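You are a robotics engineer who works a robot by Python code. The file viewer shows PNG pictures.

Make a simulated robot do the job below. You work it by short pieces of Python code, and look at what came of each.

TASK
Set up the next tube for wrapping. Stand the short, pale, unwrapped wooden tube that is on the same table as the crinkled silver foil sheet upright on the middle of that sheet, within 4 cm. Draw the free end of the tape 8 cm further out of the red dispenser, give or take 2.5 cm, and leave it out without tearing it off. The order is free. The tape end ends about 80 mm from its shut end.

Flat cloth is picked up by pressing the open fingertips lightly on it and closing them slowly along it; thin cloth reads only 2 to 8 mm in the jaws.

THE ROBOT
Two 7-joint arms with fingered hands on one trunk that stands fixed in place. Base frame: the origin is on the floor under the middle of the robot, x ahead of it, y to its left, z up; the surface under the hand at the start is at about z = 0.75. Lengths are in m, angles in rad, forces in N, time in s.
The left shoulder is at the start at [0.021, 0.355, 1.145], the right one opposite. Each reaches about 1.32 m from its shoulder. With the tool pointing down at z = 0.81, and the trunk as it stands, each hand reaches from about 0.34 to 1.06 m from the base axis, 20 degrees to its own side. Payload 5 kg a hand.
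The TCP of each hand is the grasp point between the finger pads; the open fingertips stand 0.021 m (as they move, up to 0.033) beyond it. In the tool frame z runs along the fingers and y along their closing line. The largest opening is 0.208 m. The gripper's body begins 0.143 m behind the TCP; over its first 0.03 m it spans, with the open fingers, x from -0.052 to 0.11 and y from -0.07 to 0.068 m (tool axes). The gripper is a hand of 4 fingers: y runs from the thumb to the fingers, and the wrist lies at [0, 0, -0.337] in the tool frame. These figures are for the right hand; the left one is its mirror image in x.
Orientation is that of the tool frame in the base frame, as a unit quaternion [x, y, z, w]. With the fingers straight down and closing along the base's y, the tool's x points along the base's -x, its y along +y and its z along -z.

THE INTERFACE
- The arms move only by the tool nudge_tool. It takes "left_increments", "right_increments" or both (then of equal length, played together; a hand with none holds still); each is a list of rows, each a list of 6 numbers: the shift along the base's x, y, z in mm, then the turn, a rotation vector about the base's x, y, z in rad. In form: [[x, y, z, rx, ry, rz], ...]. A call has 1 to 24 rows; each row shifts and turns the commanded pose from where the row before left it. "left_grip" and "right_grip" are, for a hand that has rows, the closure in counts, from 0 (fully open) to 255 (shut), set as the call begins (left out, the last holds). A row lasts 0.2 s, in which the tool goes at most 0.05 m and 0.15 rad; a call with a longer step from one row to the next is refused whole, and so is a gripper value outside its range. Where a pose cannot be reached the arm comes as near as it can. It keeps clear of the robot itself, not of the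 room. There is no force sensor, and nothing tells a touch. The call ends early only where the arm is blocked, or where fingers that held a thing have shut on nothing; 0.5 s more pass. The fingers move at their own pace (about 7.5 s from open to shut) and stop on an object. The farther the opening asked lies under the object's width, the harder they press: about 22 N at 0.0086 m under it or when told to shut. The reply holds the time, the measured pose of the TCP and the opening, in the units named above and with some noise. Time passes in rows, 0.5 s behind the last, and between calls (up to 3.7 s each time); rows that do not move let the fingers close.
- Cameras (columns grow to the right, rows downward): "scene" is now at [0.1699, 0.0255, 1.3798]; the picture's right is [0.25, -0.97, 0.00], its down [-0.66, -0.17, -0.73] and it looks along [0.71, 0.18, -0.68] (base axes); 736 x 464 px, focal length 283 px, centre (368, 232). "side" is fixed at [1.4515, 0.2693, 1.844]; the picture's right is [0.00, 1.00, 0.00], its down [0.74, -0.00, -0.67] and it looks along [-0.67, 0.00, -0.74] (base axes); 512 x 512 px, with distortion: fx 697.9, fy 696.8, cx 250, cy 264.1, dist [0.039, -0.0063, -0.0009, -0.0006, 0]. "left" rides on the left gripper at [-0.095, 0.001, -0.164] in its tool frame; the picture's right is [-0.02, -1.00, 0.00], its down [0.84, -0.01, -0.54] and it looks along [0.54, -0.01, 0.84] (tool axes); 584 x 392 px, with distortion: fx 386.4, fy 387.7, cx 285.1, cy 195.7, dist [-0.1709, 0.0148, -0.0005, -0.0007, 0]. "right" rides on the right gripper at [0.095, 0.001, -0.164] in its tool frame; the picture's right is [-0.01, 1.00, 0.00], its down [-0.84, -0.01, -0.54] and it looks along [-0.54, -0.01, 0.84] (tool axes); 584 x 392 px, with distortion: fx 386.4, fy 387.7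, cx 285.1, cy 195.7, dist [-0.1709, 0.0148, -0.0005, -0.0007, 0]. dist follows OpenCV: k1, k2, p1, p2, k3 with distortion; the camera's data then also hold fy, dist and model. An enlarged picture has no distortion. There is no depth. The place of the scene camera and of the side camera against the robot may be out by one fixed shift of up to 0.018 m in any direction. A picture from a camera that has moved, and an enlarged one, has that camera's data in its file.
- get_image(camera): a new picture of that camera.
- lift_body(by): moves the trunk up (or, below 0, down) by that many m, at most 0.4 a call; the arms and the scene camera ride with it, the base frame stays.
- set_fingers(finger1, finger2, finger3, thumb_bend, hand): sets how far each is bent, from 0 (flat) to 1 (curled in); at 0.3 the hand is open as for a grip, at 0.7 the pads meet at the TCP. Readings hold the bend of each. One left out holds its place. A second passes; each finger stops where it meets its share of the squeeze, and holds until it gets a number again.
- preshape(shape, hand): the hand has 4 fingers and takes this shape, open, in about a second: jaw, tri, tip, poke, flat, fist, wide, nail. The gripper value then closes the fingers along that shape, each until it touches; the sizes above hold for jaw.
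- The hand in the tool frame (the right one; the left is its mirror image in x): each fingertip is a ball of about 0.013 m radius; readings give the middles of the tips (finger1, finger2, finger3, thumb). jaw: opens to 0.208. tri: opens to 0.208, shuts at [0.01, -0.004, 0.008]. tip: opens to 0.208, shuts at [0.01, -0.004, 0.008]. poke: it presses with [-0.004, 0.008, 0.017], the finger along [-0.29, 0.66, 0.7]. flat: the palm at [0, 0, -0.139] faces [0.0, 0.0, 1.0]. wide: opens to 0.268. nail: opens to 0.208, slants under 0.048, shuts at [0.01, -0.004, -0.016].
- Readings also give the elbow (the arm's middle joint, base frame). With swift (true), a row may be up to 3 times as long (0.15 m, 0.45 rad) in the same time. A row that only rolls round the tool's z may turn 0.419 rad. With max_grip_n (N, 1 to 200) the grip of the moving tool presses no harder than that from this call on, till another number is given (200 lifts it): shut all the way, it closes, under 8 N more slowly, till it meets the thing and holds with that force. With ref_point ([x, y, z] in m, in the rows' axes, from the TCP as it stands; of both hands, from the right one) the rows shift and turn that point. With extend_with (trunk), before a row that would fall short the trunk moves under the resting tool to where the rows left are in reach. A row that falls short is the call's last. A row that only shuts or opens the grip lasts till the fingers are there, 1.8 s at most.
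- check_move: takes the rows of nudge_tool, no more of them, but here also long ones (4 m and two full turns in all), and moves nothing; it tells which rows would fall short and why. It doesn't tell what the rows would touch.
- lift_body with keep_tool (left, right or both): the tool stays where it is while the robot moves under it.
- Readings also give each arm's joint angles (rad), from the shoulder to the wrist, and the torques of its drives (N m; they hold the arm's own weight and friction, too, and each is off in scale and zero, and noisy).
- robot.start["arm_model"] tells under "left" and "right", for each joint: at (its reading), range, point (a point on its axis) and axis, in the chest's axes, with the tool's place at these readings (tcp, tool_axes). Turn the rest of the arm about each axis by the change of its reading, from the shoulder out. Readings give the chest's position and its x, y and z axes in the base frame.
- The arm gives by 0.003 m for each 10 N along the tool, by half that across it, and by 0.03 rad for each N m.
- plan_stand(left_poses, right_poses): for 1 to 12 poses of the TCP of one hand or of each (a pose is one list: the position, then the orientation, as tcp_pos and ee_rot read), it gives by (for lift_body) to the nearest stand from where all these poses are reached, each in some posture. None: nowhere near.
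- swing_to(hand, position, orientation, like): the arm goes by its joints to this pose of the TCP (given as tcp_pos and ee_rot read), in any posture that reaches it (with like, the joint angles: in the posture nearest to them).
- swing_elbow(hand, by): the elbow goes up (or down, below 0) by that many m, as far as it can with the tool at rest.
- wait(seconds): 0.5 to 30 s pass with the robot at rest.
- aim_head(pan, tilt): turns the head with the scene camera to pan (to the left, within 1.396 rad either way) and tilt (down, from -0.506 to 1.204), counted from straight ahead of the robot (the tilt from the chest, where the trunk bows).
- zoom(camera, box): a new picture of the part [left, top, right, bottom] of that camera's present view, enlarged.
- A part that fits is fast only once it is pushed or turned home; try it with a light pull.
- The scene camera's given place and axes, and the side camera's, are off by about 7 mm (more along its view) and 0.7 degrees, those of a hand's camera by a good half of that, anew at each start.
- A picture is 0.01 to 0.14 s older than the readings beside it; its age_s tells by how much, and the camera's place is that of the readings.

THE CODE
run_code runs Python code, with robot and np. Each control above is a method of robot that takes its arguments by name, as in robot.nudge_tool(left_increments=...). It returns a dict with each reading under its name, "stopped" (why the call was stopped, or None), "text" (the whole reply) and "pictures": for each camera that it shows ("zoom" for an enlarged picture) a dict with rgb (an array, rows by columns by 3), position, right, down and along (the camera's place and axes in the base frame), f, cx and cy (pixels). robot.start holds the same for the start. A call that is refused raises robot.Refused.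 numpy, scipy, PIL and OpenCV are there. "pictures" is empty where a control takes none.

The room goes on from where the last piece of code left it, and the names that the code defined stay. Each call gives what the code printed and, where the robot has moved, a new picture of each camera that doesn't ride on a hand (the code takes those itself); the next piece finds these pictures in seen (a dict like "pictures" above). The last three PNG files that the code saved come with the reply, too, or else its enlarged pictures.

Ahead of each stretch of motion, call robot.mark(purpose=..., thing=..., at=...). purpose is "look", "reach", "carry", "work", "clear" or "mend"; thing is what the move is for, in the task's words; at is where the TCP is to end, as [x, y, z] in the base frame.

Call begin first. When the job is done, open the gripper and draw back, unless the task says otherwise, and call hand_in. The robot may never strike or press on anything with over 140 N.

Request:
begin()

```text
The code runs in /workdir/runs/start0.
t: 0.0
left_tcp_pos: [0.4583, 0.3393, 1.1657]
left_ee_rot: [-0.159, 0.987, 0.0, -0.001]
left_width: 0.2077
left_shape: jaw
left_bend: [0.3, 0.3, 0.3, 0.3]
left_fingertips: [[-0.0285, 0.1173, 0.0077], [0.0287, 0.1171, 0.008], [0.029, -0.1171, 0.0081], [-0.0289, -0.1168, 0.008]]
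left_joint angles: [1.97, 0.916, -1.22, 2.068, -0.993, 2.004, 0.075]
left_joint torques: [42.31, -8.84, 21.75, -12.64, -0.14, -0.01, 0.35]
left_elbow: [0.3269, 0.7399, 1.2886]
right_tcp_pos: [0.674, 0.0003, 1.1329]
right_ee_rot: [-0.159, 0.987, 0.001, 0.0]
right_width: 0.2079
right_shape: jaw
right_bend: [0.3, 0.3, 0.3, 0.3]
right_fingertips: [[0.0294, 0.1155, 0.0093], [-0.0286, 0.1159, 0.0094], [-0.0296, -0.1154, 0.0083], [0.0287, -0.117, 0.0085]]
right_joint angles: [1.977, 0.188, -1.485, 1.349, -1.21, 1.806, 2.471]
right_joint torques: [62.8, 2.69, 22.11, -10.53, -0.43, 0.58, -0.03]
right_elbow: [0.4855, -0.4171, 1.3487]
trunk travel left (down, up): [-0.523, 0.098]
chest position: [-0.0, -0.0, 1.1452]
chest axes: [[1.0, 0.0, -0.0029], [0.0, 1.0, 0.0], [0.0029, 0.0, 1.0]]
head pan, tilt: [0.253, 0.754]
at 0 s; pictures: scene, side
```

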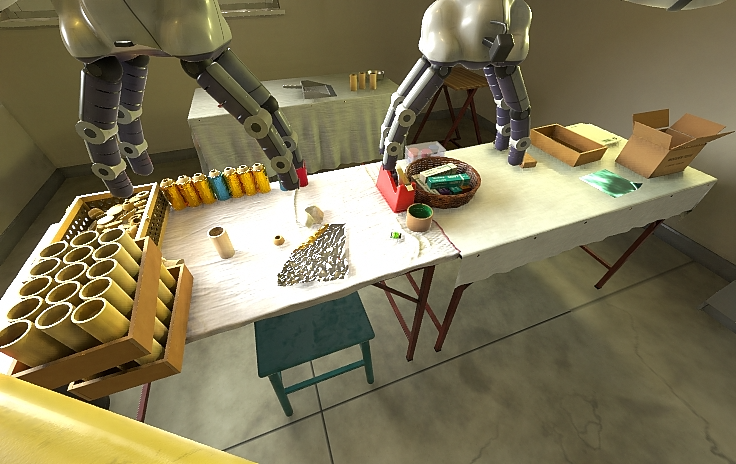

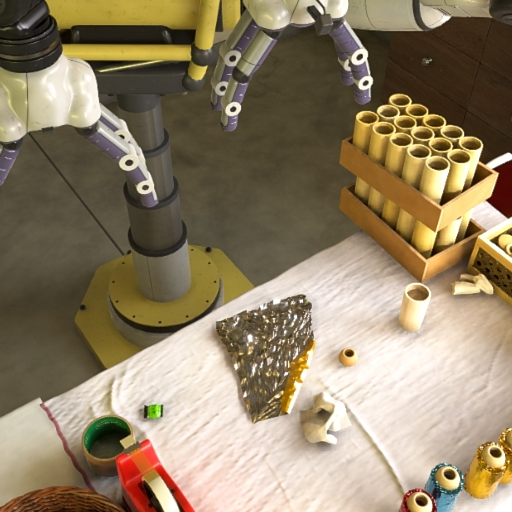

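```python
from PIL import Image
import cv2, json
print(robot.start.keys())
for c,p in robot.start['pictures'].items():
    print(c,{k:v for k,v in p.items() if k!='rgb'})
def save(p,n): Image.fromarray(np.asarray(p['rgb']).astype(np.uint8)).save(n)
Z={}
def zoom(cam,box,n):
    r=robot.zoom(camera=cam,box=box); p=r['pictures']['zoom']; Z[n]=p; save(p,n+'.png'); print(n,p['rgb'].shape,{k:v for k,v in p.items() if k!='rgb'}); return p
zoom('scene',[350,140,470,260],'s_disp');zoom('side',[70,390,192,512],'d_disp');zoom('scene',[190,190,370,310],'s_foil')
print(robot.start['arm_model'])
```

```text
dict_keys(['stopped', 'text', 't', 'left_tcp_pos', 'left_ee_rot', 'left_width', 'left_shape', 'left_bend', 'left_fingertips', 'left_joint angles', 'left_joint torques', 'left_elbow', 'right_tcp_pos', 'right_ee_rot', 'right_width', 'right_shape', 'right_bend', 'right_fingertips', 'right_joint angles', 'right_joint torques', 'right_elbow', 'trunk travel left (down, up)', 'chest position', 'chest axes', 'head pan, tilt', 'pictures', 'arm_model'])
scene {'position': array([0.1699, 0.0255, 1.3798]), 'right': array([ 0.2503, -0.9682,  0.    ]), 'down': array([-0.6626, -0.1713, -0.7291]), 'along': array([ 0.7059,  0.1825, -0.6844]), 'f': 283.4, 'cx': 368.0, 'cy': 232.0, 'age_s': 0.026}
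right {'position': array([ 0.5858, -0.0278,  1.2976]), 'right': array([-3.005e-01,  9.538e-01,  2.000e-04]), 'down': array([0.8039, 0.2532, 0.5383]), 'along': array([ 0.5134,  0.1619, -0.8428]), 'f': 386.4, 'cx': 285.1, 'cy': 195.7, 'fy': 387.7, 'dist': array([-0.1709,  0.0148, -0.0005, -0.0007,  0.    ]), 'model': 'radial', 'age_s': 0.034}
left {'position': array([0.5488, 0.3711, 1.3314]), 'right': array([ 3.292e-01, -9.443e-01,  8.000e-04]), 'down': array([-0.7964, -0.2773,  0.5375]), 'along': array([-0.5073, -0.1776, -0.8432]), 'f': 386.4, 'cx': 285.1, 'cy': 195.7, 'fy': 387.7, 'dist': array([-0.1709,  0.0148, -0.0005, -0.0007,  0.    ]), 'model': 'radial', 'age_s': 0.043}
side {'position': array([1.4515, 0.2693, 1.844 ]), 'right': array([7.e-04, 1.e+00, 0.e+00]), 'down': array([ 7.399e-01, -5.000e-04, -6.727e-01]), 'along': array([-6.727e-01,  5.000e-04, -7.399e-01]), 'f': 697.9, 'cx': 250.0, 'cy': 264.1, 'fy': 696.8, 'dist': array([ 0.039 , -0.0063, -0.0009, -0.0006,  0.    ]), 'model': 'radial', 'age_s': 0.024}
s_disp (464, 736, 3) {'position': array([0.1699, 0.0255, 1.3798]), 'right': array([ 0.2503, -0.9682,  0.    ]), 'down': array([-0.6626, -0.1713, -0.7291]), 'along': array([ 0.7059,  0.1825, -0.6844]), 'f': 1095.8, 'cx': 205.6, 'cy': 355.7, 'age_s': 0.026}
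d_disp (512, 512, 3) {'position': array([1.4515, 0.2693, 1.844 ]), 'right': array([7.e-04, 1.e+00, 0.e+00]), 'down': array([ 7.399e-01, -5.000e-04, -6.727e-01]), 'along': array([-6.727e-01,  5.000e-04, -7.399e-01]), 'f': 2938.5, 'cx': 754.9, 'cy': -529.3, 'age_s': 0.024}
s_foil (464, 736, 3) {'position': array([0.1699, 0.0255, 1.3798]), 'right': array([ 0.2503, -0.9682,  0.    ]), 'down': array([-0.6626, -0.1713, -0.7291]), 'along': array([ 0.7059,  0.1825, -0.6844]), 'f': 1095.8, 'cx': 708.3, 'cy': 162.4, 'age_s': 0.026}
{'left': {'at': [1.97135, 0.91682, -1.22033, 2.06804, -0.99327, 2.00364, 0.07557], 'range': [[-1.15192, 2.96706], [-0.40143, 2.56563], [-2.56563, 2.56563], [0.03491, 2.51327], [-2.86234, 2.86234], [-2.00713, 2.00713], [-3.00197, 3.00197]], 'point': [[0.02, 0.2686, 0.0], [0.02, 0.3553, 0.0], [0.1057, 0.4767, 0.0363], [0.3261, 0.7385, 0.1434], [0.3871, 0.6217, 0.2252], [0.4569, 0.34, 0.3595], [0.4571, 0.34, 0.3045]], 'axis': [[0.0, -1.0, 0.0], [-0.3899, 0.0, 0.9209], [-0.5602, -0.7936, -0.2372], [0.6171, -0.2088, -0.7587], [-0.2184, 0.8808, -0.4201], [0.9703, 0.2421, 0.003], [-0.0031, -0.0001, 1.0]], 'slides': [False, False, False, False, False, False, False], 'tcp': [0.458, 0.34, 0.0224], 'tool_axes': [[-0.9492, -0.3146, -0.0029], [-0.3146, 0.9492, -0.0009], [0.0031, 0.0001, -1.0]]}, 'right': {'at': [1.97816, 0.18919, -1.48562, 1.34896, -1.20899, 1.80589, 2.47086], 'range': [[-1.15192, 2.96706], [-0.40143, 2.56563], [-2.56563, 2.56563], [0.03491, 2.51327], [-2.86234, 2.86234], [-2.00713, 2.00713], [-3.00197, 3.00197]], 'point': [[0.02, -0.2686, 0.0], [0.02, -0.3553, 0.0], [0.1579, -0.3841, 0.0595], [0.4847, -0.4148, 0.2039], [0.5665, -0.2922, 0.2521], [0.6732, -0.0001, 0.327], [0.6733, 0.0, 0.272]], 'axis': [[0.0, -1.0, 0.0], [0.3961, 0.0, -0.9182], [0.9018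, -0.1881, 0.3891], [-0.4094, -0.0836, 0.9085], [0.3335, 0.9132, 0.2343], [-0.9392, 0.3435, -0.0021], [0.0024, 0.0006, -1.0]], 'slides': [False, False, False, False, False, False, False], 'tcp': [0.674, 0.0001, -0.0102], 'tool_axes': [[-0.9492, -0.3147, -0.0025], [-0.3147, 0.9492, -0.0002], [0.0024, 0.0006, -1.0]]}}
at 0 s; pictures: s_disp.png, d_disp.png, s_foil.png
```

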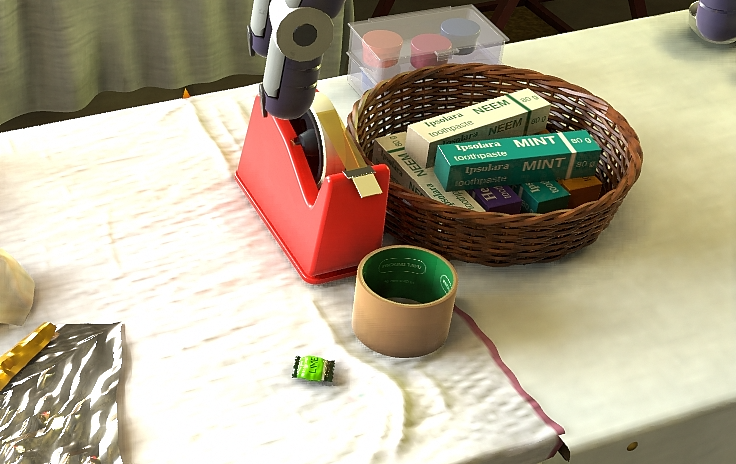

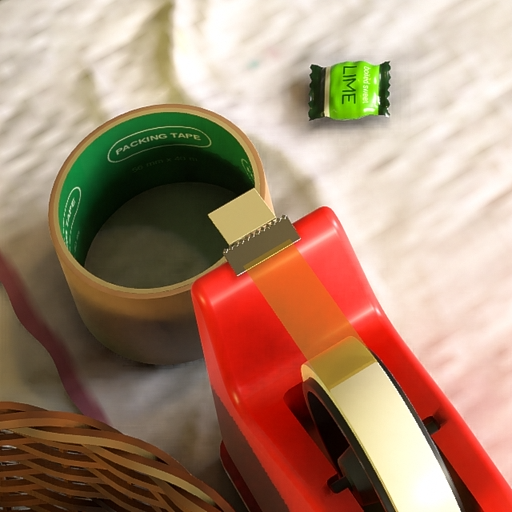

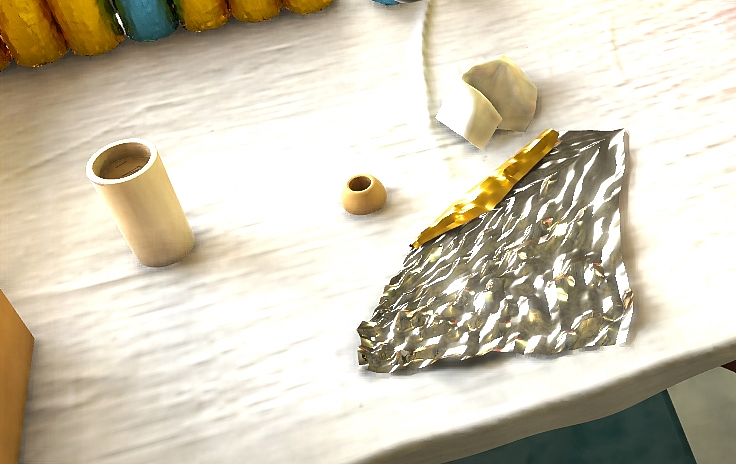

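```python
zoom('scene',[385,170,435,210],'s_tab');zoom('side',[105,420,155,470],'d_tab')
save(robot.start['pictures']['right'],'r0.png')
```

```text
s_tab (464, 736, 3) {'position': array([0.1699, 0.0255, 1.3798]), 'right': array([ 0.2503, -0.9682,  0.    ]), 'down': array([-0.6626, -0.1713, -0.7291]), 'along': array([ 0.7059,  0.1825, -0.6844]), 'f': 3287.3, 'cx': -119.2, 'cy': 719.2, 'age_s': 0.026}
d_tab (512, 512, 3) {'position': array([1.4515, 0.2693, 1.844 ]), 'right': array([7.e-04, 1.e+00, 0.e+00]), 'down': array([ 7.399e-01, -5.000e-04, -6.727e-01]), 'along': array([-6.727e-01,  5.000e-04, -7.399e-01]), 'f': 7166.1, 'cx': 1483.3, 'cy': -1598.8, 'age_s': 0.024}
at 0 s; pictures: s_tab.png, d_tab.png, r0.png
```

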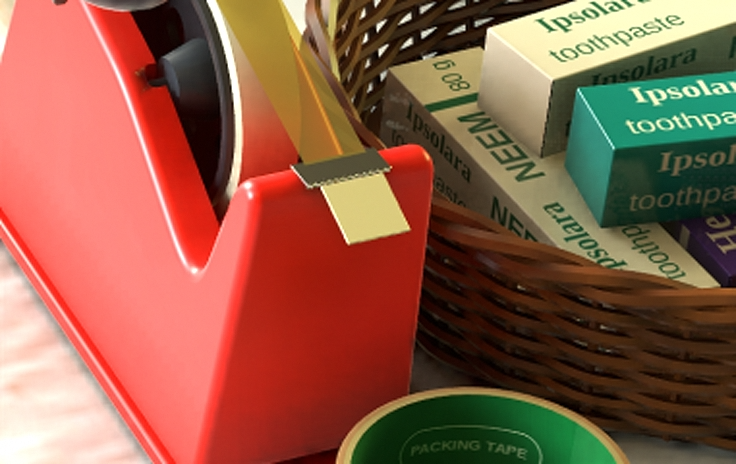

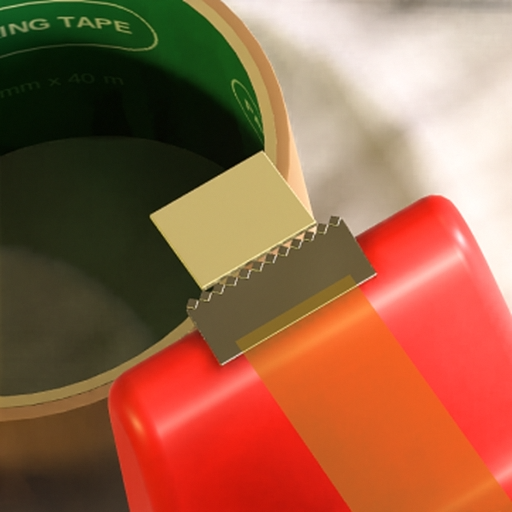

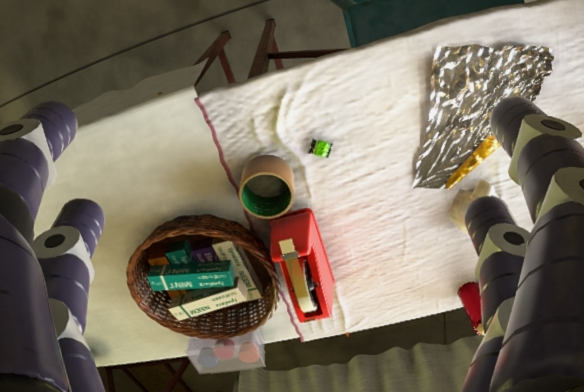

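```python
zoom('side',[380,270,450,340],'d_tube');zoom('side',[200,280,360,440],'d_foil')
save(robot.start['pictures']['left'],'l0.png')
```

```text
d_tube (512, 512, 3) {'position': array([1.4515, 0.2693, 1.844 ]), 'right': array([7.e-04, 1.e+00, 0.e+00]), 'down': array([ 7.399e-01, -5.000e-04, -6.727e-01]), 'along': array([-6.727e-01,  5.000e-04, -7.399e-01]), 'f': 5104.2, 'cx': -948.3, 'cy': -43.5, 'age_s': 0.024}
d_foil (512, 512, 3) {'position': array([1.4515, 0.2693, 1.844 ]), 'right': array([7.e-04, 1.e+00, 0.e+00]), 'down': array([ 7.399e-01, -5.000e-04, -6.727e-01]), 'along': array([-6.727e-01,  5.000e-04, -7.399e-01]), 'f': 2234.6, 'cx': 159.8, 'cy': -51.1, 'age_s': 0.024}
at 0 s; pictures: d_tube.png, d_foil.png, l0.png
```

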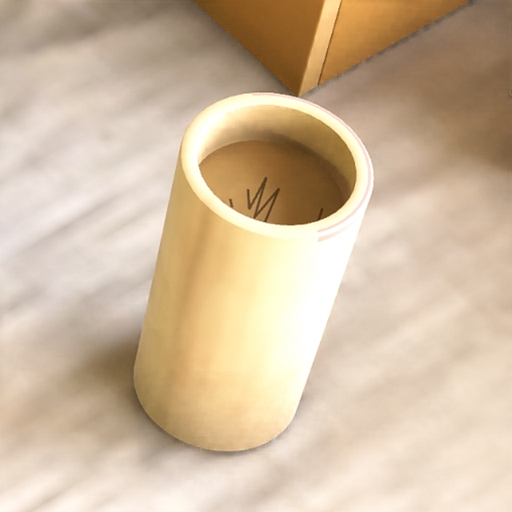

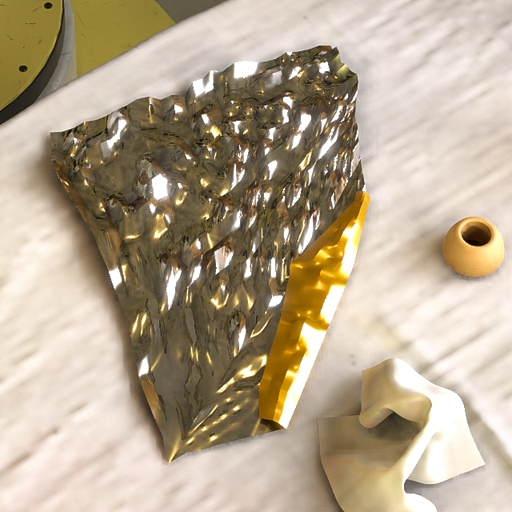

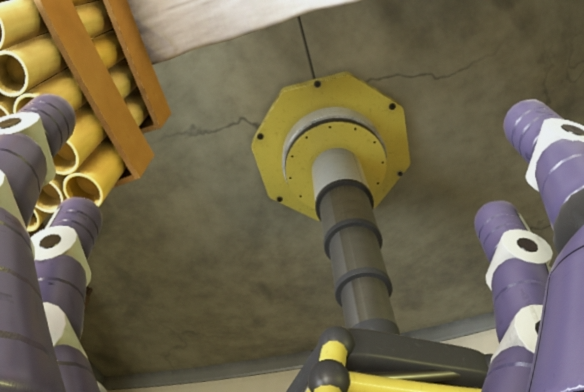

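```python
zoom('right',[250,205,330,260],'r_tab');zoom('right',[200,140,400,330],'r_disp');zoom('right',[400,30,584,200],'r_foil')
```

```text
r_tab (391, 584, 3) {'position': array([ 0.5858, -0.0278,  1.2976]), 'right': array([-3.005e-01,  9.538e-01,  2.000e-04]), 'down': array([0.8039, 0.2532, 0.5383]), 'along': array([ 0.5134,  0.1619, -0.8428]), 'f': 2737.5, 'cx': 256.5, 'cy': -65.7, 'age_s': 0.034}
r_disp (391, 584, 3) {'position': array([ 0.5858, -0.0278,  1.2976]), 'right': array([-3.005e-01,  9.538e-01,  2.000e-04]), 'down': array([0.8039, 0.2532, 0.5383]), 'along': array([ 0.5134,  0.1619, -0.8428]), 'f': 772.4, 'cx': 260.1, 'cy': 113.1, 'age_s': 0.034}
r_foil (391, 584, 3) {'position': array([ 0.5858, -0.0278,  1.2976]), 'right': array([-3.005e-01,  9.538e-01,  2.000e-04]), 'down': array([0.8039, 0.2532, 0.5383]), 'along': array([ 0.5134,  0.1619, -0.8428]), 'f': 734.2, 'cx': -135.8, 'cy': 381.7, 'age_s': 0.034}
at 0 s; pictures: r_tab.png, r_disp.png, r_foil.png
```

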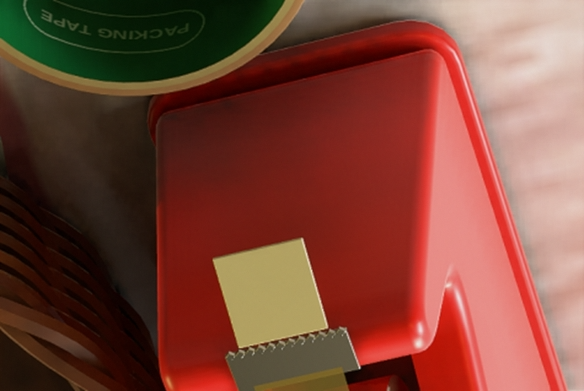

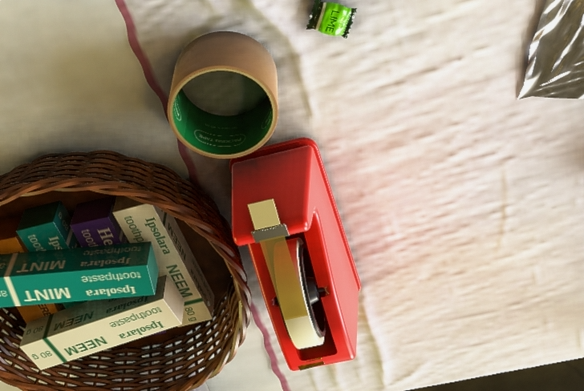

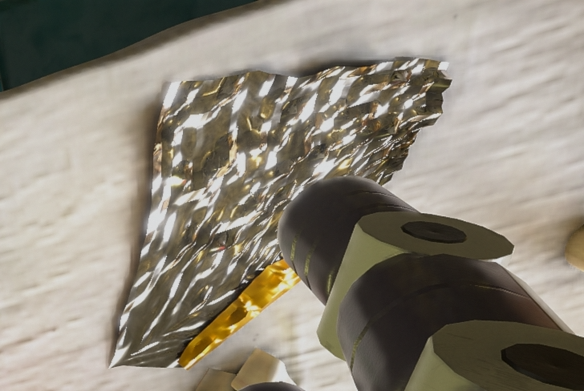

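```python
np.set_printoptions(precision=4,suppress=True)
def ray(p,u,v):
    if 'dist' in p and p.get('dist') is not None:
        K=np.array([[p['f'],0,p['cx']],[0,p.get('fy',p['f']),p['cy']],[0,0,1]])
        x,y=cv2.undistortPoints(np.array([[[u,v]]],float),K,np.array(p['dist']))[0,0]
    else: x=(u-p['cx'])/p['f'];y=(v-p['cy'])/p['f']
    d=np.array(p['along'])+x*np.array(p['right'])+y*np.array(p['down']);return np.array(p['position']),d/np.linalg.norm(d)
def proj(p,X):
    d=np.array(X)-p['position'];x=d@p['right']/(d@p['along']);y=d@p['down']/(d@p['along'])
    if 'dist' in p:
        k=p['dist'];r=x*x+y*y;s=1+k[0]*r+k[1]*r*r;x*=s;y*=s
    return np.array([p['cx']+p['f']*x,p['cy']+p.get('fy',p['f'])*y])
def tri(obs):
    A=np.zeros((3,3));b=np.zeros(3);rs=[]
    for n,u,v in obs:
        o,d=ray(Z[n] if isinstance(n,str) else n,u,v);M=np.eye(3)-np.outer(d,d);A+=M;b+=M@o;rs.append((o,M))
    X=np.linalg.solve(A,b);return X,np.array([np.linalg.norm(M@(X-o)) for o,M in rs])
def onz(n,u,v,z):
    o,d=ray(Z[n] if isinstance(n,str) else n,u,v);return o+d*(z-o[2])/d[2]
pts={'tab_e+':[('s_tab',347,245),('d_tab',263,151),('r_tab',303,238)],
'tab_e-':[('s_tab',411,230),('d_tab',150,215),('r_tab',213,258)],
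'tab_b+':[('s_tab',321,188),('d_tab',316,224),('r_tab',327,329)],
'tab_b-':[('s_tab',382,172),('d_tab',204,289),('r_tab',238,349)],
'foil_a':[('s_foil',626,129),('d_foil',169,463),('r_foil',110,366)],
'foil_b':[('s_foil',628,346),('d_foil',51,133),('r_foil',166,82)],
'foil_g':[('s_foil',555,130),('d_foil',275,428),('r_foil',182,366)],
'candy':[('s_disp',313,368),('d_disp',350,89),('r_disp',331,18)],
'tube_top':[('s_foil',122,161),('d_tube',277,165)],
'bead':[('s_foil',360,183),('d_foil',476,233)],
'roll_top':[('s_disp',407,276),('d_disp',160,199),('r_disp',222,112)]}
for k,o in pts.items():
    print(k,*tri(o))
    if len(o)==3: print('    sd',tri(o[:2])[0],'sr',tri([o[0],o[2]])[0],'dr',tri(o[1:])[0])
```

```text
tab_e+ [0.9173 0.0865 0.8629] [0.0014 0.0016 0.0002]
    sd [0.9173 0.0864 0.8629] sr [0.9191 0.0876 0.8611] dr [0.9174 0.0858 0.8633]
tab_e- [0.928  0.0707 0.8631] [0.0014 0.0015 0.0002]
    sd [0.9282 0.0706 0.8632] sr [0.9287 0.0715 0.8623] dr [0.928  0.07   0.8632]
tab_b+ [0.9331 0.0968 0.8696] [0.0014 0.0013 0.0003]
    sd [0.9329 0.0968 0.8694] sr [0.9358 0.0981 0.8669] dr [0.9332 0.0962 0.8701]
tab_b- [0.9438 0.0814 0.87  ] [0.0016 0.0013 0.0003]
    sd [0.9438 0.0815 0.8701] sr [0.9457 0.0824 0.8681] dr [0.9438 0.0806 0.8701]
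foil_a [0.8386 0.274  0.7533] [0.0021 0.0009 0.0015]
    sd [0.8392 0.2734 0.7531] sr [0.8351 0.2714 0.758 ] dr [0.8383 0.2752 0.7527]
foil_b [0.6162 0.2015 0.7564] [0.0022 0.0022 0.0011]
    sd [0.6154 0.2013 0.7562] sr [0.617  0.2009 0.7552] dr [0.6166 0.2024 0.7575]
foil_g [0.8189 0.3319 0.7562] [0.0025 0.0013 0.0015]
    sd [0.8196 0.3314 0.756 ] sr [0.815  0.3281 0.7615] dr [0.8183 0.3335 0.7552]
candy [0.8153 0.1012 0.7606] [0.001  0.001  0.0009]
    sd [0.816  0.1013 0.761 ] sr [0.8135 0.1012 0.763 ] dr [0.815  0.1008 0.7595]
tube_top [0.6184 0.5787 0.8451] [0.0038 0.0038]
bead [0.7028 0.451  0.7739] [0.0024 0.0024]
roll_top [0.8923 0.0394 0.8088] [0.0017 0.0008 0.0012]
    sd [0.8929 0.0398 0.8095] sr [0.8904 0.0396 0.8108] dr [0.892  0.0385 0.8077]
at 0 s; pictures: none, as the robot has not moved
```

```python
zoom('right',[255,232,335,292],'r_run');zoom('scene',[370,155,450,215],'s_run');zoom('side',[110,428,194,512],'d_run')
for n in ['r_run','s_run','d_run']:
    im=Image.open(n+'.png');im.resize((im.width*2,im.height*2),Image.LANCZOS).save(n+'.png')
```

```text
r_run (391, 584, 3) {'position': array([ 0.5858, -0.0278,  1.2976]), 'right': array([-0.3005,  0.9538,  0.0002]), 'down': array([0.8039, 0.2532, 0.5383]), 'along': array([ 0.5134,  0.1619, -0.8428]), 'f': 2472.1, 'cx': 227.3, 'cy': -231.8, 'age_s': 0.034}
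s_run (464, 736, 3) {'position': array([0.1699, 0.0255, 1.3798]), 'right': array([ 0.2503, -0.9682,  0.    ]), 'down': array([-0.6626, -0.1713, -0.7291]), 'along': array([ 0.7059,  0.1825, -0.6844]), 'f': 2191.5, 'cx': 43.2, 'cy': 595.5, 'age_s': 0.026}
d_run (512, 512, 3) {'position': array([1.4515, 0.2693, 1.844 ]), 'right': array([0.0007, 1.    , 0.    ]), 'down': array([ 0.7399, -0.0005, -0.6727]), 'along': array([-0.6727,  0.0005, -0.7399]), 'f': 4264.4, 'cx': 852.4, 'cy': -999.4, 'age_s': 0.024}
at 0 s; pictures: r_run.png, s_run.png, d_run.png
```

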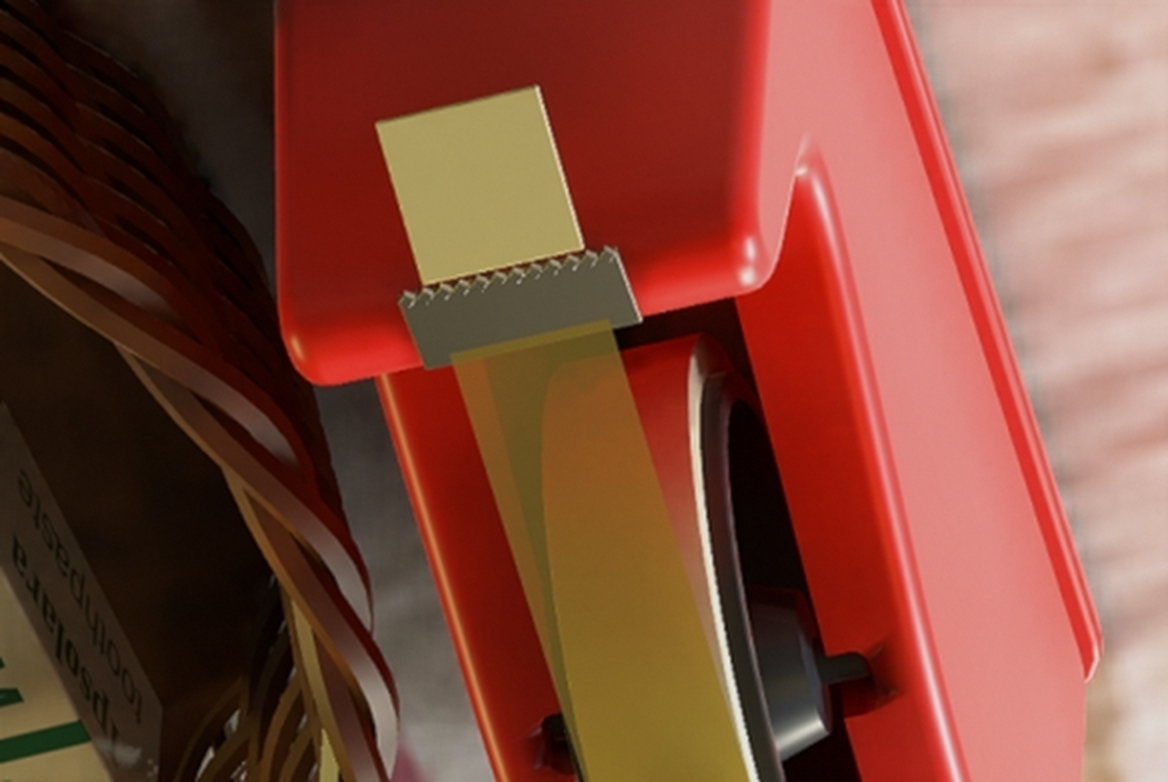

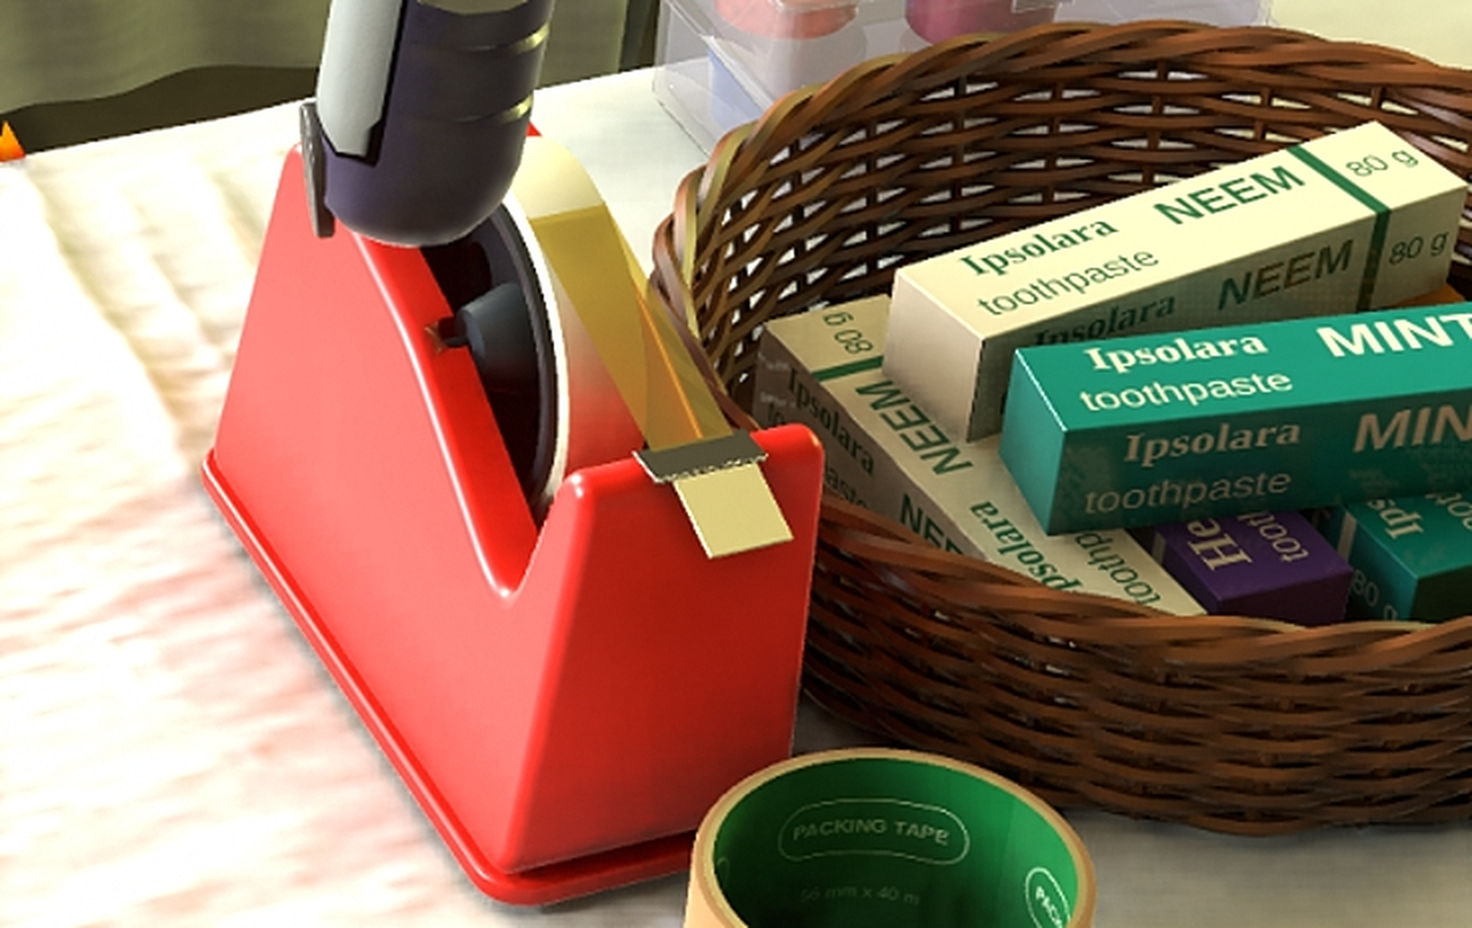

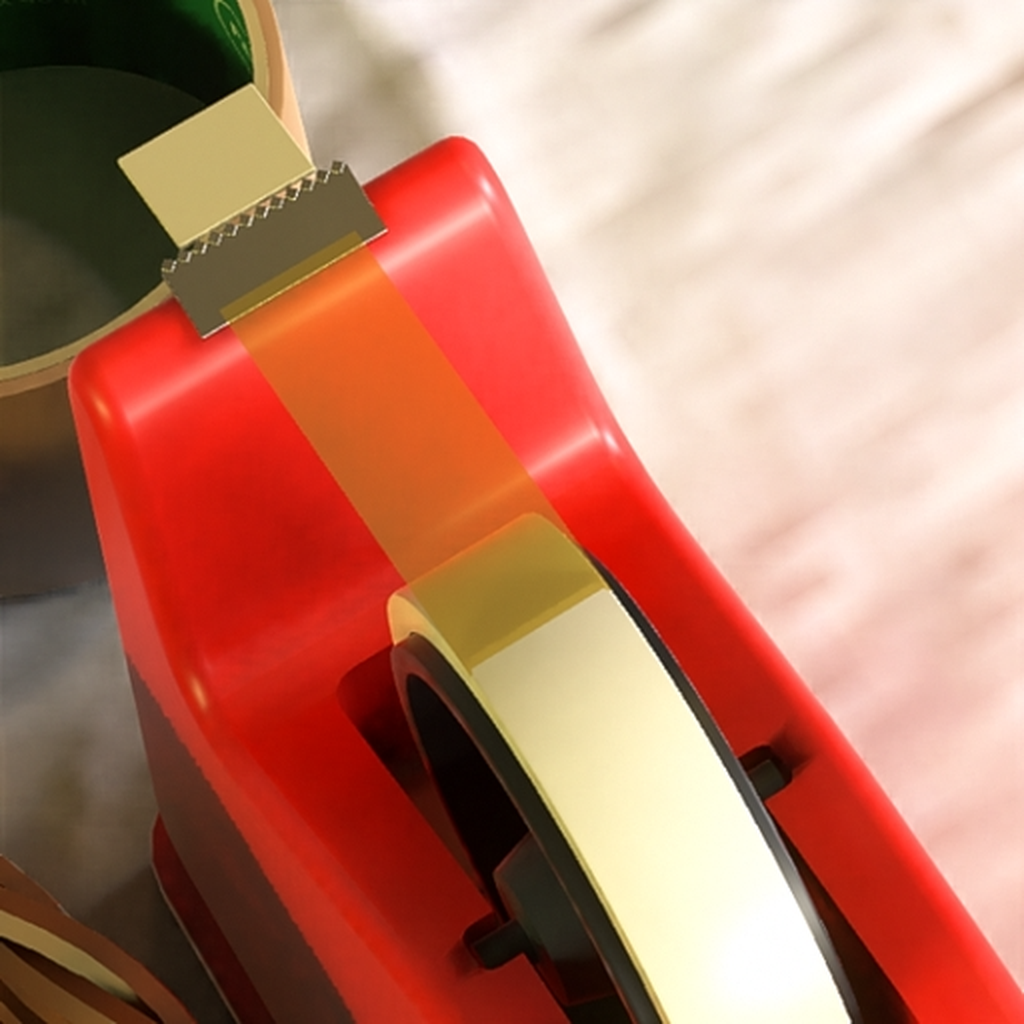

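```python
def h(l): return [(n,u/2,v/2) for n,u,v in l]
pts={'e+':[('s_run',711,558),('d_run',251,84),('r_run',538,87)],
'e-':[('s_run',793,539),('d_run',118,160),('r_run',376,124)],
'b+':[('d_run',314,170),('r_run',584,249)],
'b-':[('d_run',181,248),('r_run',424,285)],
'cut_back+':[('s_run',634,452),('d_run',387,231),('r_run',642,321)],
'cut_back-':[('s_run',745,430),('d_run',203,338),('r_run',425,369)],
'cut_fr+':[('s_run',656,480),('d_run',345,164),('r_run',617,251)],
'cut_fr-':[('s_run',767,457),('d_run',163,270),('r_run',399,301)],
'tape_c+':[('d_run',356,231),('r_run',610,319)],
'tape_c-':[('d_run',220,310),('r_run',450,354)],
'tape_r+':[('s_run',528,219),('d_run',609,587)],
'tape_r-':[('s_run',606,204),('d_run',470,669)],
'axle+':[('s_run',445,334),('d_run',778,772),('r_run',866,666)],
'sh+':[('s_run',576,484),('d_run',470,160),('r_run',748,262)],
'mint':[('s_run',1016,349),('r_disp',2*150,2*242)],
'neem':[('s_run',897,269),('r_disp',2*181,2*304)],
}
T={}
for k,o in pts.items():
    T[k],e=tri(h(o));print(k,T[k],e, tri(h(o[-2:]))[0], tri(h(o[:2]))[0])
for a,b in [('e+','b+'),('e-','b-'),('tape_c+','tape_r+'),('tape_c-','tape_r-'),('e+','tape_r+'),('e-','tape_r-'),('e-','e+')]:
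    d=T[b]-T[a];print(a,b,np.linalg.norm(d),np.degrees(np.arctan2(d[1],d[0])),np.degrees(np.arctan2(d[2],np.hypot(*d[:2]))))
# foil polygon
poly=[(51,133),(130,103),(190,88),(235,63),(333,45),(357,78),(360,170),(369,198),(352,270),(287,428),(169,463),(135,365),(105,260),(60,180)]
P=np.array([onz('d_foil',u,v,0.755) for u,v in poly]);print(P)
m=cv2.moments((P[:,:2]*1000).astype(np.float32));print('centroid',m['m10']/m['m00'],m['m01']/m['m00'],cv2.minAreaRect((P[:,:2]*1000).astype(np.float32)))
for ang in [0,10,15,20,25,30]:
    a=np.radians(ang);R2=np.array([[np.cos(a),np.sin(a)],[-np.sin(a),np.cos(a)]]);Q=P[:,:2]@R2.T;print(ang,((Q.min(0)+Q.max(0))/2)@R2,Q.max(0)-Q.min(0))
print('tube',[onz('d_tube',u,v,0.845) for u,v in [(181,158),(374,175),(270,92),(285,238)]])
print('tube base',[onz('d_tube',u,v,0.752) for u,v in [(134,380),(298,405),(222,451)]])
print('tube s',[onz('s_foil',u,v,0.845) for u,v in [(86,170),(158,152),(122,138),(120,184)]])
print('tube s base',[onz('s_foil',u,v,0.752) for u,v in [(137,257),(195,240),(163,266)]])
```

```text
e+ [0.9175 0.0862 0.8632] [0.0011 0.0014 0.0004] [0.9176 0.0857 0.8635] [0.9174 0.0861 0.863 ]
e- [0.9281 0.0707 0.8632] [0.0014 0.0015 0.0001] [0.9282 0.07   0.8634] [0.9282 0.0707 0.8632]
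b+ [0.9331 0.0962 0.8702] [0.0008 0.0008] [0.9331 0.0962 0.8702] [0.9331 0.0962 0.8702]
b- [0.9438 0.0806 0.8701] [0.0007 0.0007] [0.9438 0.0806 0.8701] [0.9438 0.0806 0.8701]
cut_back+ [0.9414 0.1066 0.8698] [0.0011 0.0013 0.0002] [0.9414 0.106  0.87  ] [0.9414 0.1065 0.8697]
cut_back- [0.9558 0.0853 0.8696] [0.0013 0.0013 0.0001] [0.9559 0.0847 0.87  ] [0.9557 0.0853 0.8695]
cut_fr+ [0.9322 0.1005 0.8699] [0.0012 0.0014 0.0002] [0.9323 0.0999 0.8702] [0.9323 0.1004 0.8698]
cut_fr- [0.9467 0.0794 0.8698] [0.0014 0.0014 0.0001] [0.9468 0.0787 0.8701] [0.9466 0.0794 0.8697]
tape_c+ [0.9418 0.1023 0.8706] [0.0007 0.0007] [0.9418 0.1023 0.8706] [0.9418 0.1023 0.8706]
tape_c- [0.9524 0.0865 0.8705] [0.0007 0.0007] [0.9524 0.0865 0.8705] [0.9524 0.0865 0.8705]
tape_r+ [0.9969 0.1404 0.8876] [0.0009 0.0009] [0.9969 0.1404 0.8876] [0.9969 0.1404 0.8876]
tape_r- [1.0072 0.125  0.8877] [0.0011 0.0011] [1.0072 0.125  0.8877] [1.0072 0.125  0.8877]
axle+ [1.0034 0.1579 0.8514] [0.001  0.0008 0.0008] [1.0032 0.1575 0.8507] [1.0038 0.158  0.852 ]
sh+ [0.9306 0.1161 0.8677] [0.0018 0.0016 0.0004] [0.9308 0.1152 0.8684] [0.9303 0.116  0.8674]
mint [0.9636 0.022  0.8892] [0.0128 0.0128] [0.9636 0.022  0.8892] [0.9636 0.022  0.8892]
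neem [1.0614 0.0591 0.8461] [0.0063 0.0063] [1.0614 0.0591 0.8461] [1.0614 0.0591 0.8461]
e+ b+ 0.019830558729027982 32.34858530381189 20.856310174738418
e- b- 0.019748273319471137 32.45078378427357 20.33722969938591
tape_c+ tape_r+ 0.0691801206258798 34.62662627661937 14.187759730062936
tape_c- tape_r- 0.06916016714735564 35.078353588445175 14.36340492848672
e+ tape_r+ 0.09920479050354393 34.25912219319989 14.2666121575483
e- tape_r- 0.09900200318364623 34.47786150354328 14.313342792961524
e- e+ 0.018838689174650914 124.44885369940302 -0.1406530536628581
[[0.6138 0.2033 0.755 ]
 [0.5905 0.2515 0.755 ]
 [0.5786 0.2888 0.755 ]
 [0.5585 0.3173 0.755 ]
 [0.5438 0.3798 0.755 ]
 [0.5707 0.3934 0.755 ]
 [0.6421 0.3909 0.755 ]
 [0.6628 0.395  0.755 ]
 [0.7143 0.3818 0.755 ]
 [0.8184 0.3399 0.755 ]
 [0.8399 0.2748 0.755 ]
 [0.7782 0.2558 0.755 ]
 [0.7072 0.2378 0.755 ]
 [0.6494 0.2098 0.755 ]]
centroid 680.0773231813517 309.3800233979924 ((688.5160522460938, 328.35430908203125), (253.24598693847656, 199.1295928955078), 18.831331253051758)
0 [0.6918 0.2991] [0.2961 0.1917]
10 [0.6938 0.3162] [0.2733 0.1947]
15 [0.6918 0.3235] [0.2608 0.1977]
20 [0.6886 0.328 ] [0.2519 0.2035]
25 [0.6893 0.3266] [0.2451 0.2212]
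30 [0.6859 0.3238] [0.2455 0.239 ]
tube [array([0.613 , 0.5583, 0.845 ]), array([0.6187, 0.6066, 0.845 ]), array([0.5908, 0.5846, 0.845 ]), array([0.6393, 0.5806, 0.845 ])]
tube base [array([0.6128, 0.5609, 0.752 ]), array([0.6212, 0.6036, 0.752 ]), array([0.6365, 0.5809, 0.752 ])]
tube s [array([0.6036, 0.5926, 0.845 ]), array([0.6329, 0.5547, 0.845 ]), array([0.6395, 0.5893, 0.845 ]), array([0.5973, 0.5604, 0.845 ])]
tube s base [array([0.6052, 0.5904, 0.752 ]), array([0.632 , 0.5577, 0.752 ]), array([0.6022, 0.5656, 0.752 ])]
at 0 s; pictures: none, as the robot has not moved
```

```python
zoom('scene',[0,180,260,400],'s_crate');zoom('side',[312,80,512,340],'d_crate');zoom('right',[120,200,300,350],'r_bask')
```

```text
s_crate (464, 736, 3) {'position': array([0.1699, 0.0255, 1.3798]), 'right': array([ 0.2503, -0.9682,  0.    ]), 'down': array([-0.6626, -0.1713, -0.7291]), 'along': array([ 0.7059,  0.1825, -0.6844]), 'f': 597.7, 'cx': 776.1, 'cy': 109.7, 'age_s': 0.026}
d_crate (512, 512, 3) {'position': array([1.4515, 0.2693, 1.844 ]), 'right': array([0.0007, 1.    , 0.    ]), 'down': array([ 0.7399, -0.0005, -0.6727]), 'along': array([-0.6727,  0.0005, -0.7399]), 'f': 1375.4, 'cx': -8.7, 'cy': 362.1, 'age_s': 0.024}
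r_bask (391, 584, 3) {'position': array([ 0.5858, -0.0278,  1.2976]), 'right': array([-0.3005,  0.9538,  0.0002]), 'down': array([0.8039, 0.2532, 0.5383]), 'along': array([ 0.5134,  0.1619, -0.8428]), 'f': 944.5, 'cx': 488.5, 'cy': -10.5, 'age_s': 0.034}
at 0 s; pictures: s_crate.png, d_crate.png, r_bask.png
```

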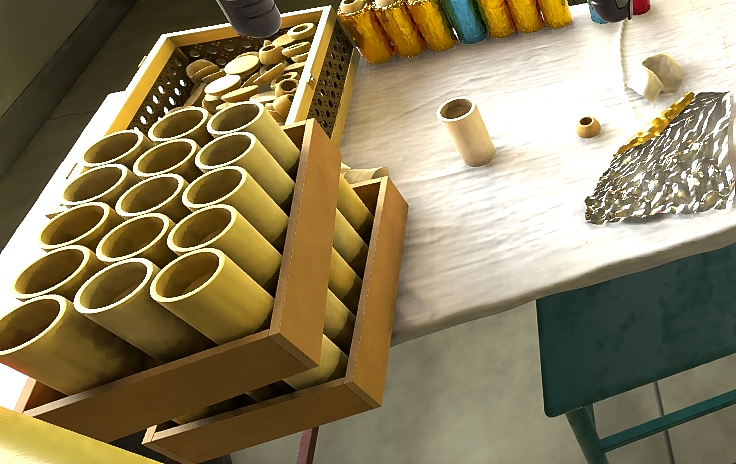

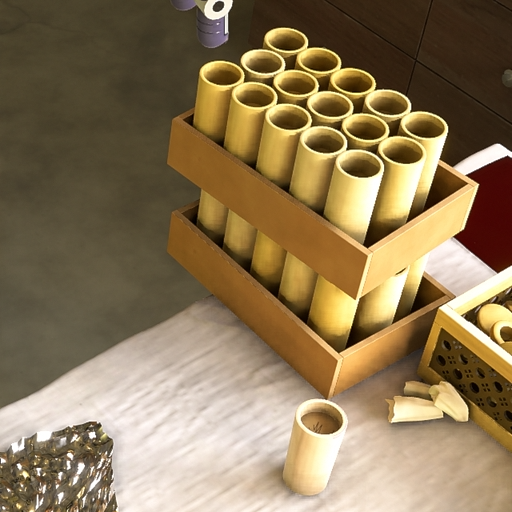

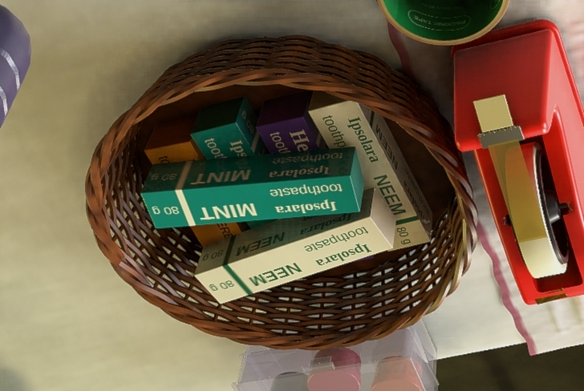

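```python
pts={'up_c1':[('s_crate',313,119),('d_crate',370,252)],'up_c2':[('s_crate',271,337),('d_crate',173,119)],
'lo_c1':[('s_crate',387,177),('d_crate',341,358)],'lo_c2':[('s_crate',352,381),('d_crate',173,211)],'lo_c1b':[('s_crate',408,206),('d_crate',332,398)],
't1':[('s_crate',236,117),('d_crate',359,164)],'t5':[('s_crate',188,273),('d_crate',221,73)],
'mint_far':[('s_run',508,174.5),('r_bask',360,211)],'mint_near':[('s_run',533,217),('r_bask',351,175)],'mint_near2':[('s_disp',600,151),('r_bask',142,194)],
'neem_far':[('s_run',448.5,134.5),('r_bask',392,247)],'neem_far2':[('s_run',686,62),('r_bask',218,303)],
'disp_base+':[('s_run',252,437),('r_tab',440,52)],'disp_base-':[('d_run',78,410),('r_tab',152,100)]}
for k,o in pts.items():
    T[k],e=tri(o);print(k,T[k],e)
# basket rim height: fit
rs=[(352,130),(380,165),(430,200),(490,218),(560,218),(610,195),(637,160),(615,115),(560,80),(490,68),(420,75),(370,95)]
rr=[(95,190),(115,125),(170,85),(250,72),(330,82),(400,112),(450,165),(468,230),(440,295),(370,335),(290,337),(200,315),(130,265)]
for z in [0.81,0.82,0.83,0.84,0.85]:
    a=np.array([onz('s_disp',u,v,z)[:2] for u,v in rs]);b=np.array([onz('r_bask',u,v,z)[:2] for u,v in rr])
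    print(z,cv2.fitEllipse((a*1000).astype(np.float32)),cv2.fitEllipse((b*1000).astype(np.float32)))
```

```text
up_c1 [0.4903 0.6282 0.9365] [0.0065 0.0065]
up_c2 [0.281  0.4606 0.9366] [0.003 0.003]
lo_c1 [0.5154 0.6189 0.8145] [0.0061 0.0061]
lo_c2 [0.2947 0.4693 0.8181] [0.0049 0.0049]
lo_c1b [0.5169 0.6201 0.7541] [0.0066 0.0066]
t1 [0.4311 0.6176 0.9966] [0.0053 0.0053]
t5 [0.2892 0.5017 0.9992] [0.005 0.005]
mint_far [1.0832 0.0347 0.8183] [0.0013 0.0013]
mint_near [1.0521 0.0204 0.8173] [0.0008 0.0008]
mint_near2 [ 1.1128 -0.1138  0.8178] [0.002 0.002]
neem_far [1.114  0.0659 0.8167] [0.0015 0.0015]
neem_far2 [ 1.2156 -0.0443  0.8156] [0.0034 0.0034]
disp_base+ [0.9302 0.1263 0.7625] [0.0005 0.0005]
disp_base- [0.968  0.0654 0.758 ] [0.0007 0.0007]
0.81 ((1128.6875, -15.342166900634766), (265.5794982910156, 271.0428161621094), 93.47505950927734) ((1115.636962890625, -14.97135066986084), (262.79876708984375, 275.8586120605469), 142.5973358154297)
0.82 ((1111.86083984375, -14.625385284423828), (260.9185485839844, 266.28594970703125), 93.47504425048828) ((1104.770751953125, -15.234443664550781), (257.40911865234375, 270.2011413574219), 142.59738159179688)
0.83 ((1095.0340576171875, -13.908600807189941), (256.25762939453125, 261.5291748046875), 93.47563934326172) ((1093.904541015625, -15.497543334960938), (252.01943969726562, 264.543701171875), 142.59732055664062)
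0.84 ((1078.207275390625, -13.191822052001953), (251.5967254638672, 256.7723693847656), 93.47547149658203) ((1083.038330078125, -15.760642051696777), (246.62985229492188, 258.8861999511719), 142.5972900390625)
0.85 ((1061.380615234375, -12.475046157836914), (246.93580627441406, 252.01553344726562), 93.47554016113281) ((1072.172119140625, -16.02374839782715), (241.24020385742188, 253.2286834716797), 142.59742736816406)
at 0 s; pictures: none, as the robot has not moved
```

```python
from scipy.spatial.transform import Rotation as Rot, Slerp
from math import comb
last=robot.start
cmd={h_:[np.array(last[h_+'_tcp_pos'],float),Rot.from_quat(last[h_+'_ee_rot'])] for h_ in ['left','right']}
def ease(n):
    t=np.linspace(0,1,n+1);return t*t*(3-2*t)
def rows_to(hand,pos,rot=None,n=12,via=()):
    p0,r0=cmd[hand];C=np.array([p0,*via,pos],float);k=len(C)-1
    tt=np.linspace(0,1,400);B=sum(comb(k,i)*(tt**i*(1-tt)**(k-i))[:,None]*C[i] for i in range(k+1))
    L=np.r_[0,np.cumsum(np.linalg.norm(np.diff(B,axis=0),axis=1))];s=ease(n)
    Pp=np.array([np.interp(s*L[-1],L,B[:,j]) for j in range(3)]).T if L[-1]>1e-9 else np.tile(p0,(n+1,1))
    rv=np.zeros(3) if rot is None else (rot*r0.inv()).as_rotvec()
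    return np.c_[np.diff(Pp,axis=0)*1000,np.outer(np.diff(s),rv)].tolist()
def show(r,hand):
    print('t',r['t'],'stopped',r['stopped'])
    for k in ['tcp_pos','ee_rot','width','shape','bend','fingertips','joint angles','joint torques','elbow']: print(' ',k,r.get(hand+'_'+k))
    print('  chest',r.get('chest position'))
def play(hand,rows,grip=None,**kw):
    global last
    a={hand+'_increments':rows}
    if grip is not None: a[hand+'_grip']=int(grip)
    last=robot.nudge_tool(**a,**kw)
    for w in rows:
        cmd[hand][0]=cmd[hand][0]+np.array(w[:3])/1000;cmd[hand][1]=Rot.from_rotvec(w[3:])*cmd[hand][1]
    show(last,hand);print('  cmd',cmd[hand][0]);return last
def pic(cam,n):
    p=robot.get_image(camera=cam)['pictures'][cam];Z[n]=p;save(p,n+'.png');return p
def zat(cam,X,half,n):
    p=robot.get_image(camera=cam)['pictures'][cam];u,v=proj(p,X);H,W=p['rgb'].shape[:2];hv=half*H/W
    u=min(max(u,half),W-half);v=min(max(v,hv),H-hv)
    r=robot.zoom(camera=cam,box=[int(u-half),int(v-hv),int(u+half),int(v+hv)]);Z[n]=r['pictures']['zoom'];save(Z[n],n+'.png');return Z[n]
tgt=[0.617,0.579,0.905]
rows=rows_to('left',tgt,n=18,via=[[0.617,0.56,1.10]])
c=robot.check_move(left_increments=rows);print(c['text'])
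```

```text
every row is in reach
left fingertips at the last pose, as now bent (base frame): [[0.608, 0.7, 0.897], [0.553, 0.682, 0.897], [0.627, 0.459, 0.897], [0.682, 0.478, 0.897]]
at 0 s; pictures: scene, side
```

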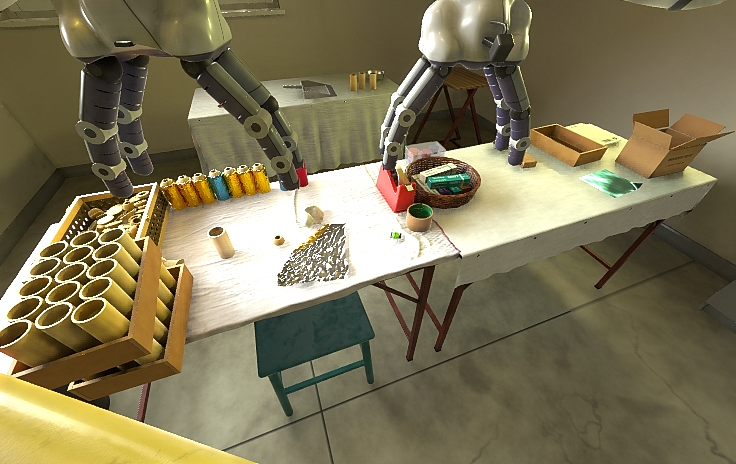

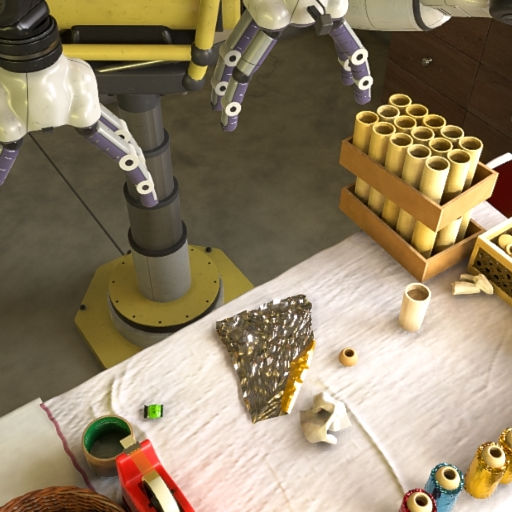

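```python
AM=robot.start['arm_model'];CH=np.array([0,0,1.1452])
def fk(hand,q):
    m=AM[hand];R=np.eye(3);t=np.zeros(3);ps=[];ax=[]
    for i in range(7):
        p=np.array(m['point'][i]);a=np.array(m['axis'][i]);ps.append(R@p+t+CH);ax.append(R@a)
        Ri=Rot.from_rotvec(a*(q[i]-m['at'][i])).as_matrix();t=R@(p-Ri@p)+t;R=R@Ri
    return R@np.array(m['tcp'])+t+CH,R@np.array(m['tool_axes']).T,np.array(ps),np.array(ax)
def ik(hand,q,pos,rot):
    q=np.array(q,float);rg=np.array(AM[hand]['range'])
    for it in range(300):
        p,R,ps,ax=fk(hand,q);e=np.r_[pos-p,(rot*Rot.from_matrix(R).inv()).as_rotvec()]
        if np.linalg.norm(e)<1e-4:break
        J=np.r_[np.cross(ax,p-ps).T,ax.T];e*=min(1,0.02/np.linalg.norm(e));q=np.clip(q+J.T@np.linalg.solve(J@J.T+1e-5*np.eye(6),e),rg[:,0],rg[:,1])
    return q,ps,np.linalg.norm(e)
q=AM['left']['at']
for p in [[0.58,0.5,1.07],[0.617,0.579,0.905],[0.617,0.579,0.82],[0.683,0.315,0.82]]:
    q,ps,e=ik('left',q,np.array(p),cmd['left'][1]);print(q,'elbow',ps[3],'wrist',ps[5],e)
```

```text
[ 1.7836  1.1104 -1.2893  1.8889 -1.3141  1.9846 -0.4048] elbow [0.2705 0.796  1.2098] wrist [0.5806 0.5001 1.4071] 3.054733635160538e-05
[ 1.5832  1.232  -1.3901  1.8621 -1.5094  1.7551 -0.6151] elbow [0.2238 0.8238 1.1544] wrist [0.6176 0.5791 1.2421] 7.522336350345246e-05
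[ 1.4863  1.2473 -1.4447  1.8815 -1.5809  1.624  -0.619 ] elbow [0.2167 0.8268 1.1332] wrist [0.6176 0.5791 1.1571] 3.0253113150181065e-05
[ 1.5057  0.7944 -1.4609  1.8088 -1.5984  1.6438 -0.2403] elbow [0.4029 0.693  1.1242] wrist [0.6836 0.3151 1.1571] 2.6080899207987803e-08
at 0 s; pictures: none, as the robot has not moved
```

```python
robot.mark(purpose='reach',thing='short pale wooden tube',at=[0.617,0.579,0.82])
play('left',rows,grip=150)
pic('left','l1');zat('left',[0.617,0.579,0.81],100,'l1z')
```

```text
t 4.0 stopped None
  tcp_pos [0.6173, 0.5787, 0.9045]
  ee_rot [-0.159, 0.987, 0.0, -0.002]
  width 0.0863
  shape jaw
  bend [0.54, 0.54, 0.54, 0.53]
  fingertips [[-0.0294, 0.0562, 0.0082], [0.0292, 0.0565, 0.0082], [0.0286, -0.055, 0.0086], [-0.0293, -0.0561, 0.0078]]
  joint angles [1.85, 1.234, -1.71, 1.862, -1.449, 1.662, -0.623]
  joint torques [44.77, -10.32, 29.8, -3.7, 0.0, -0.09, 0.3]
  elbow [0.2198, 0.8247, 1.1969]
  chest [0.0001, -0.0, 1.145]
  cmd [0.617 0.579 0.905]
at 4 s; pictures: scene, side, l1.png, l1z.png
```

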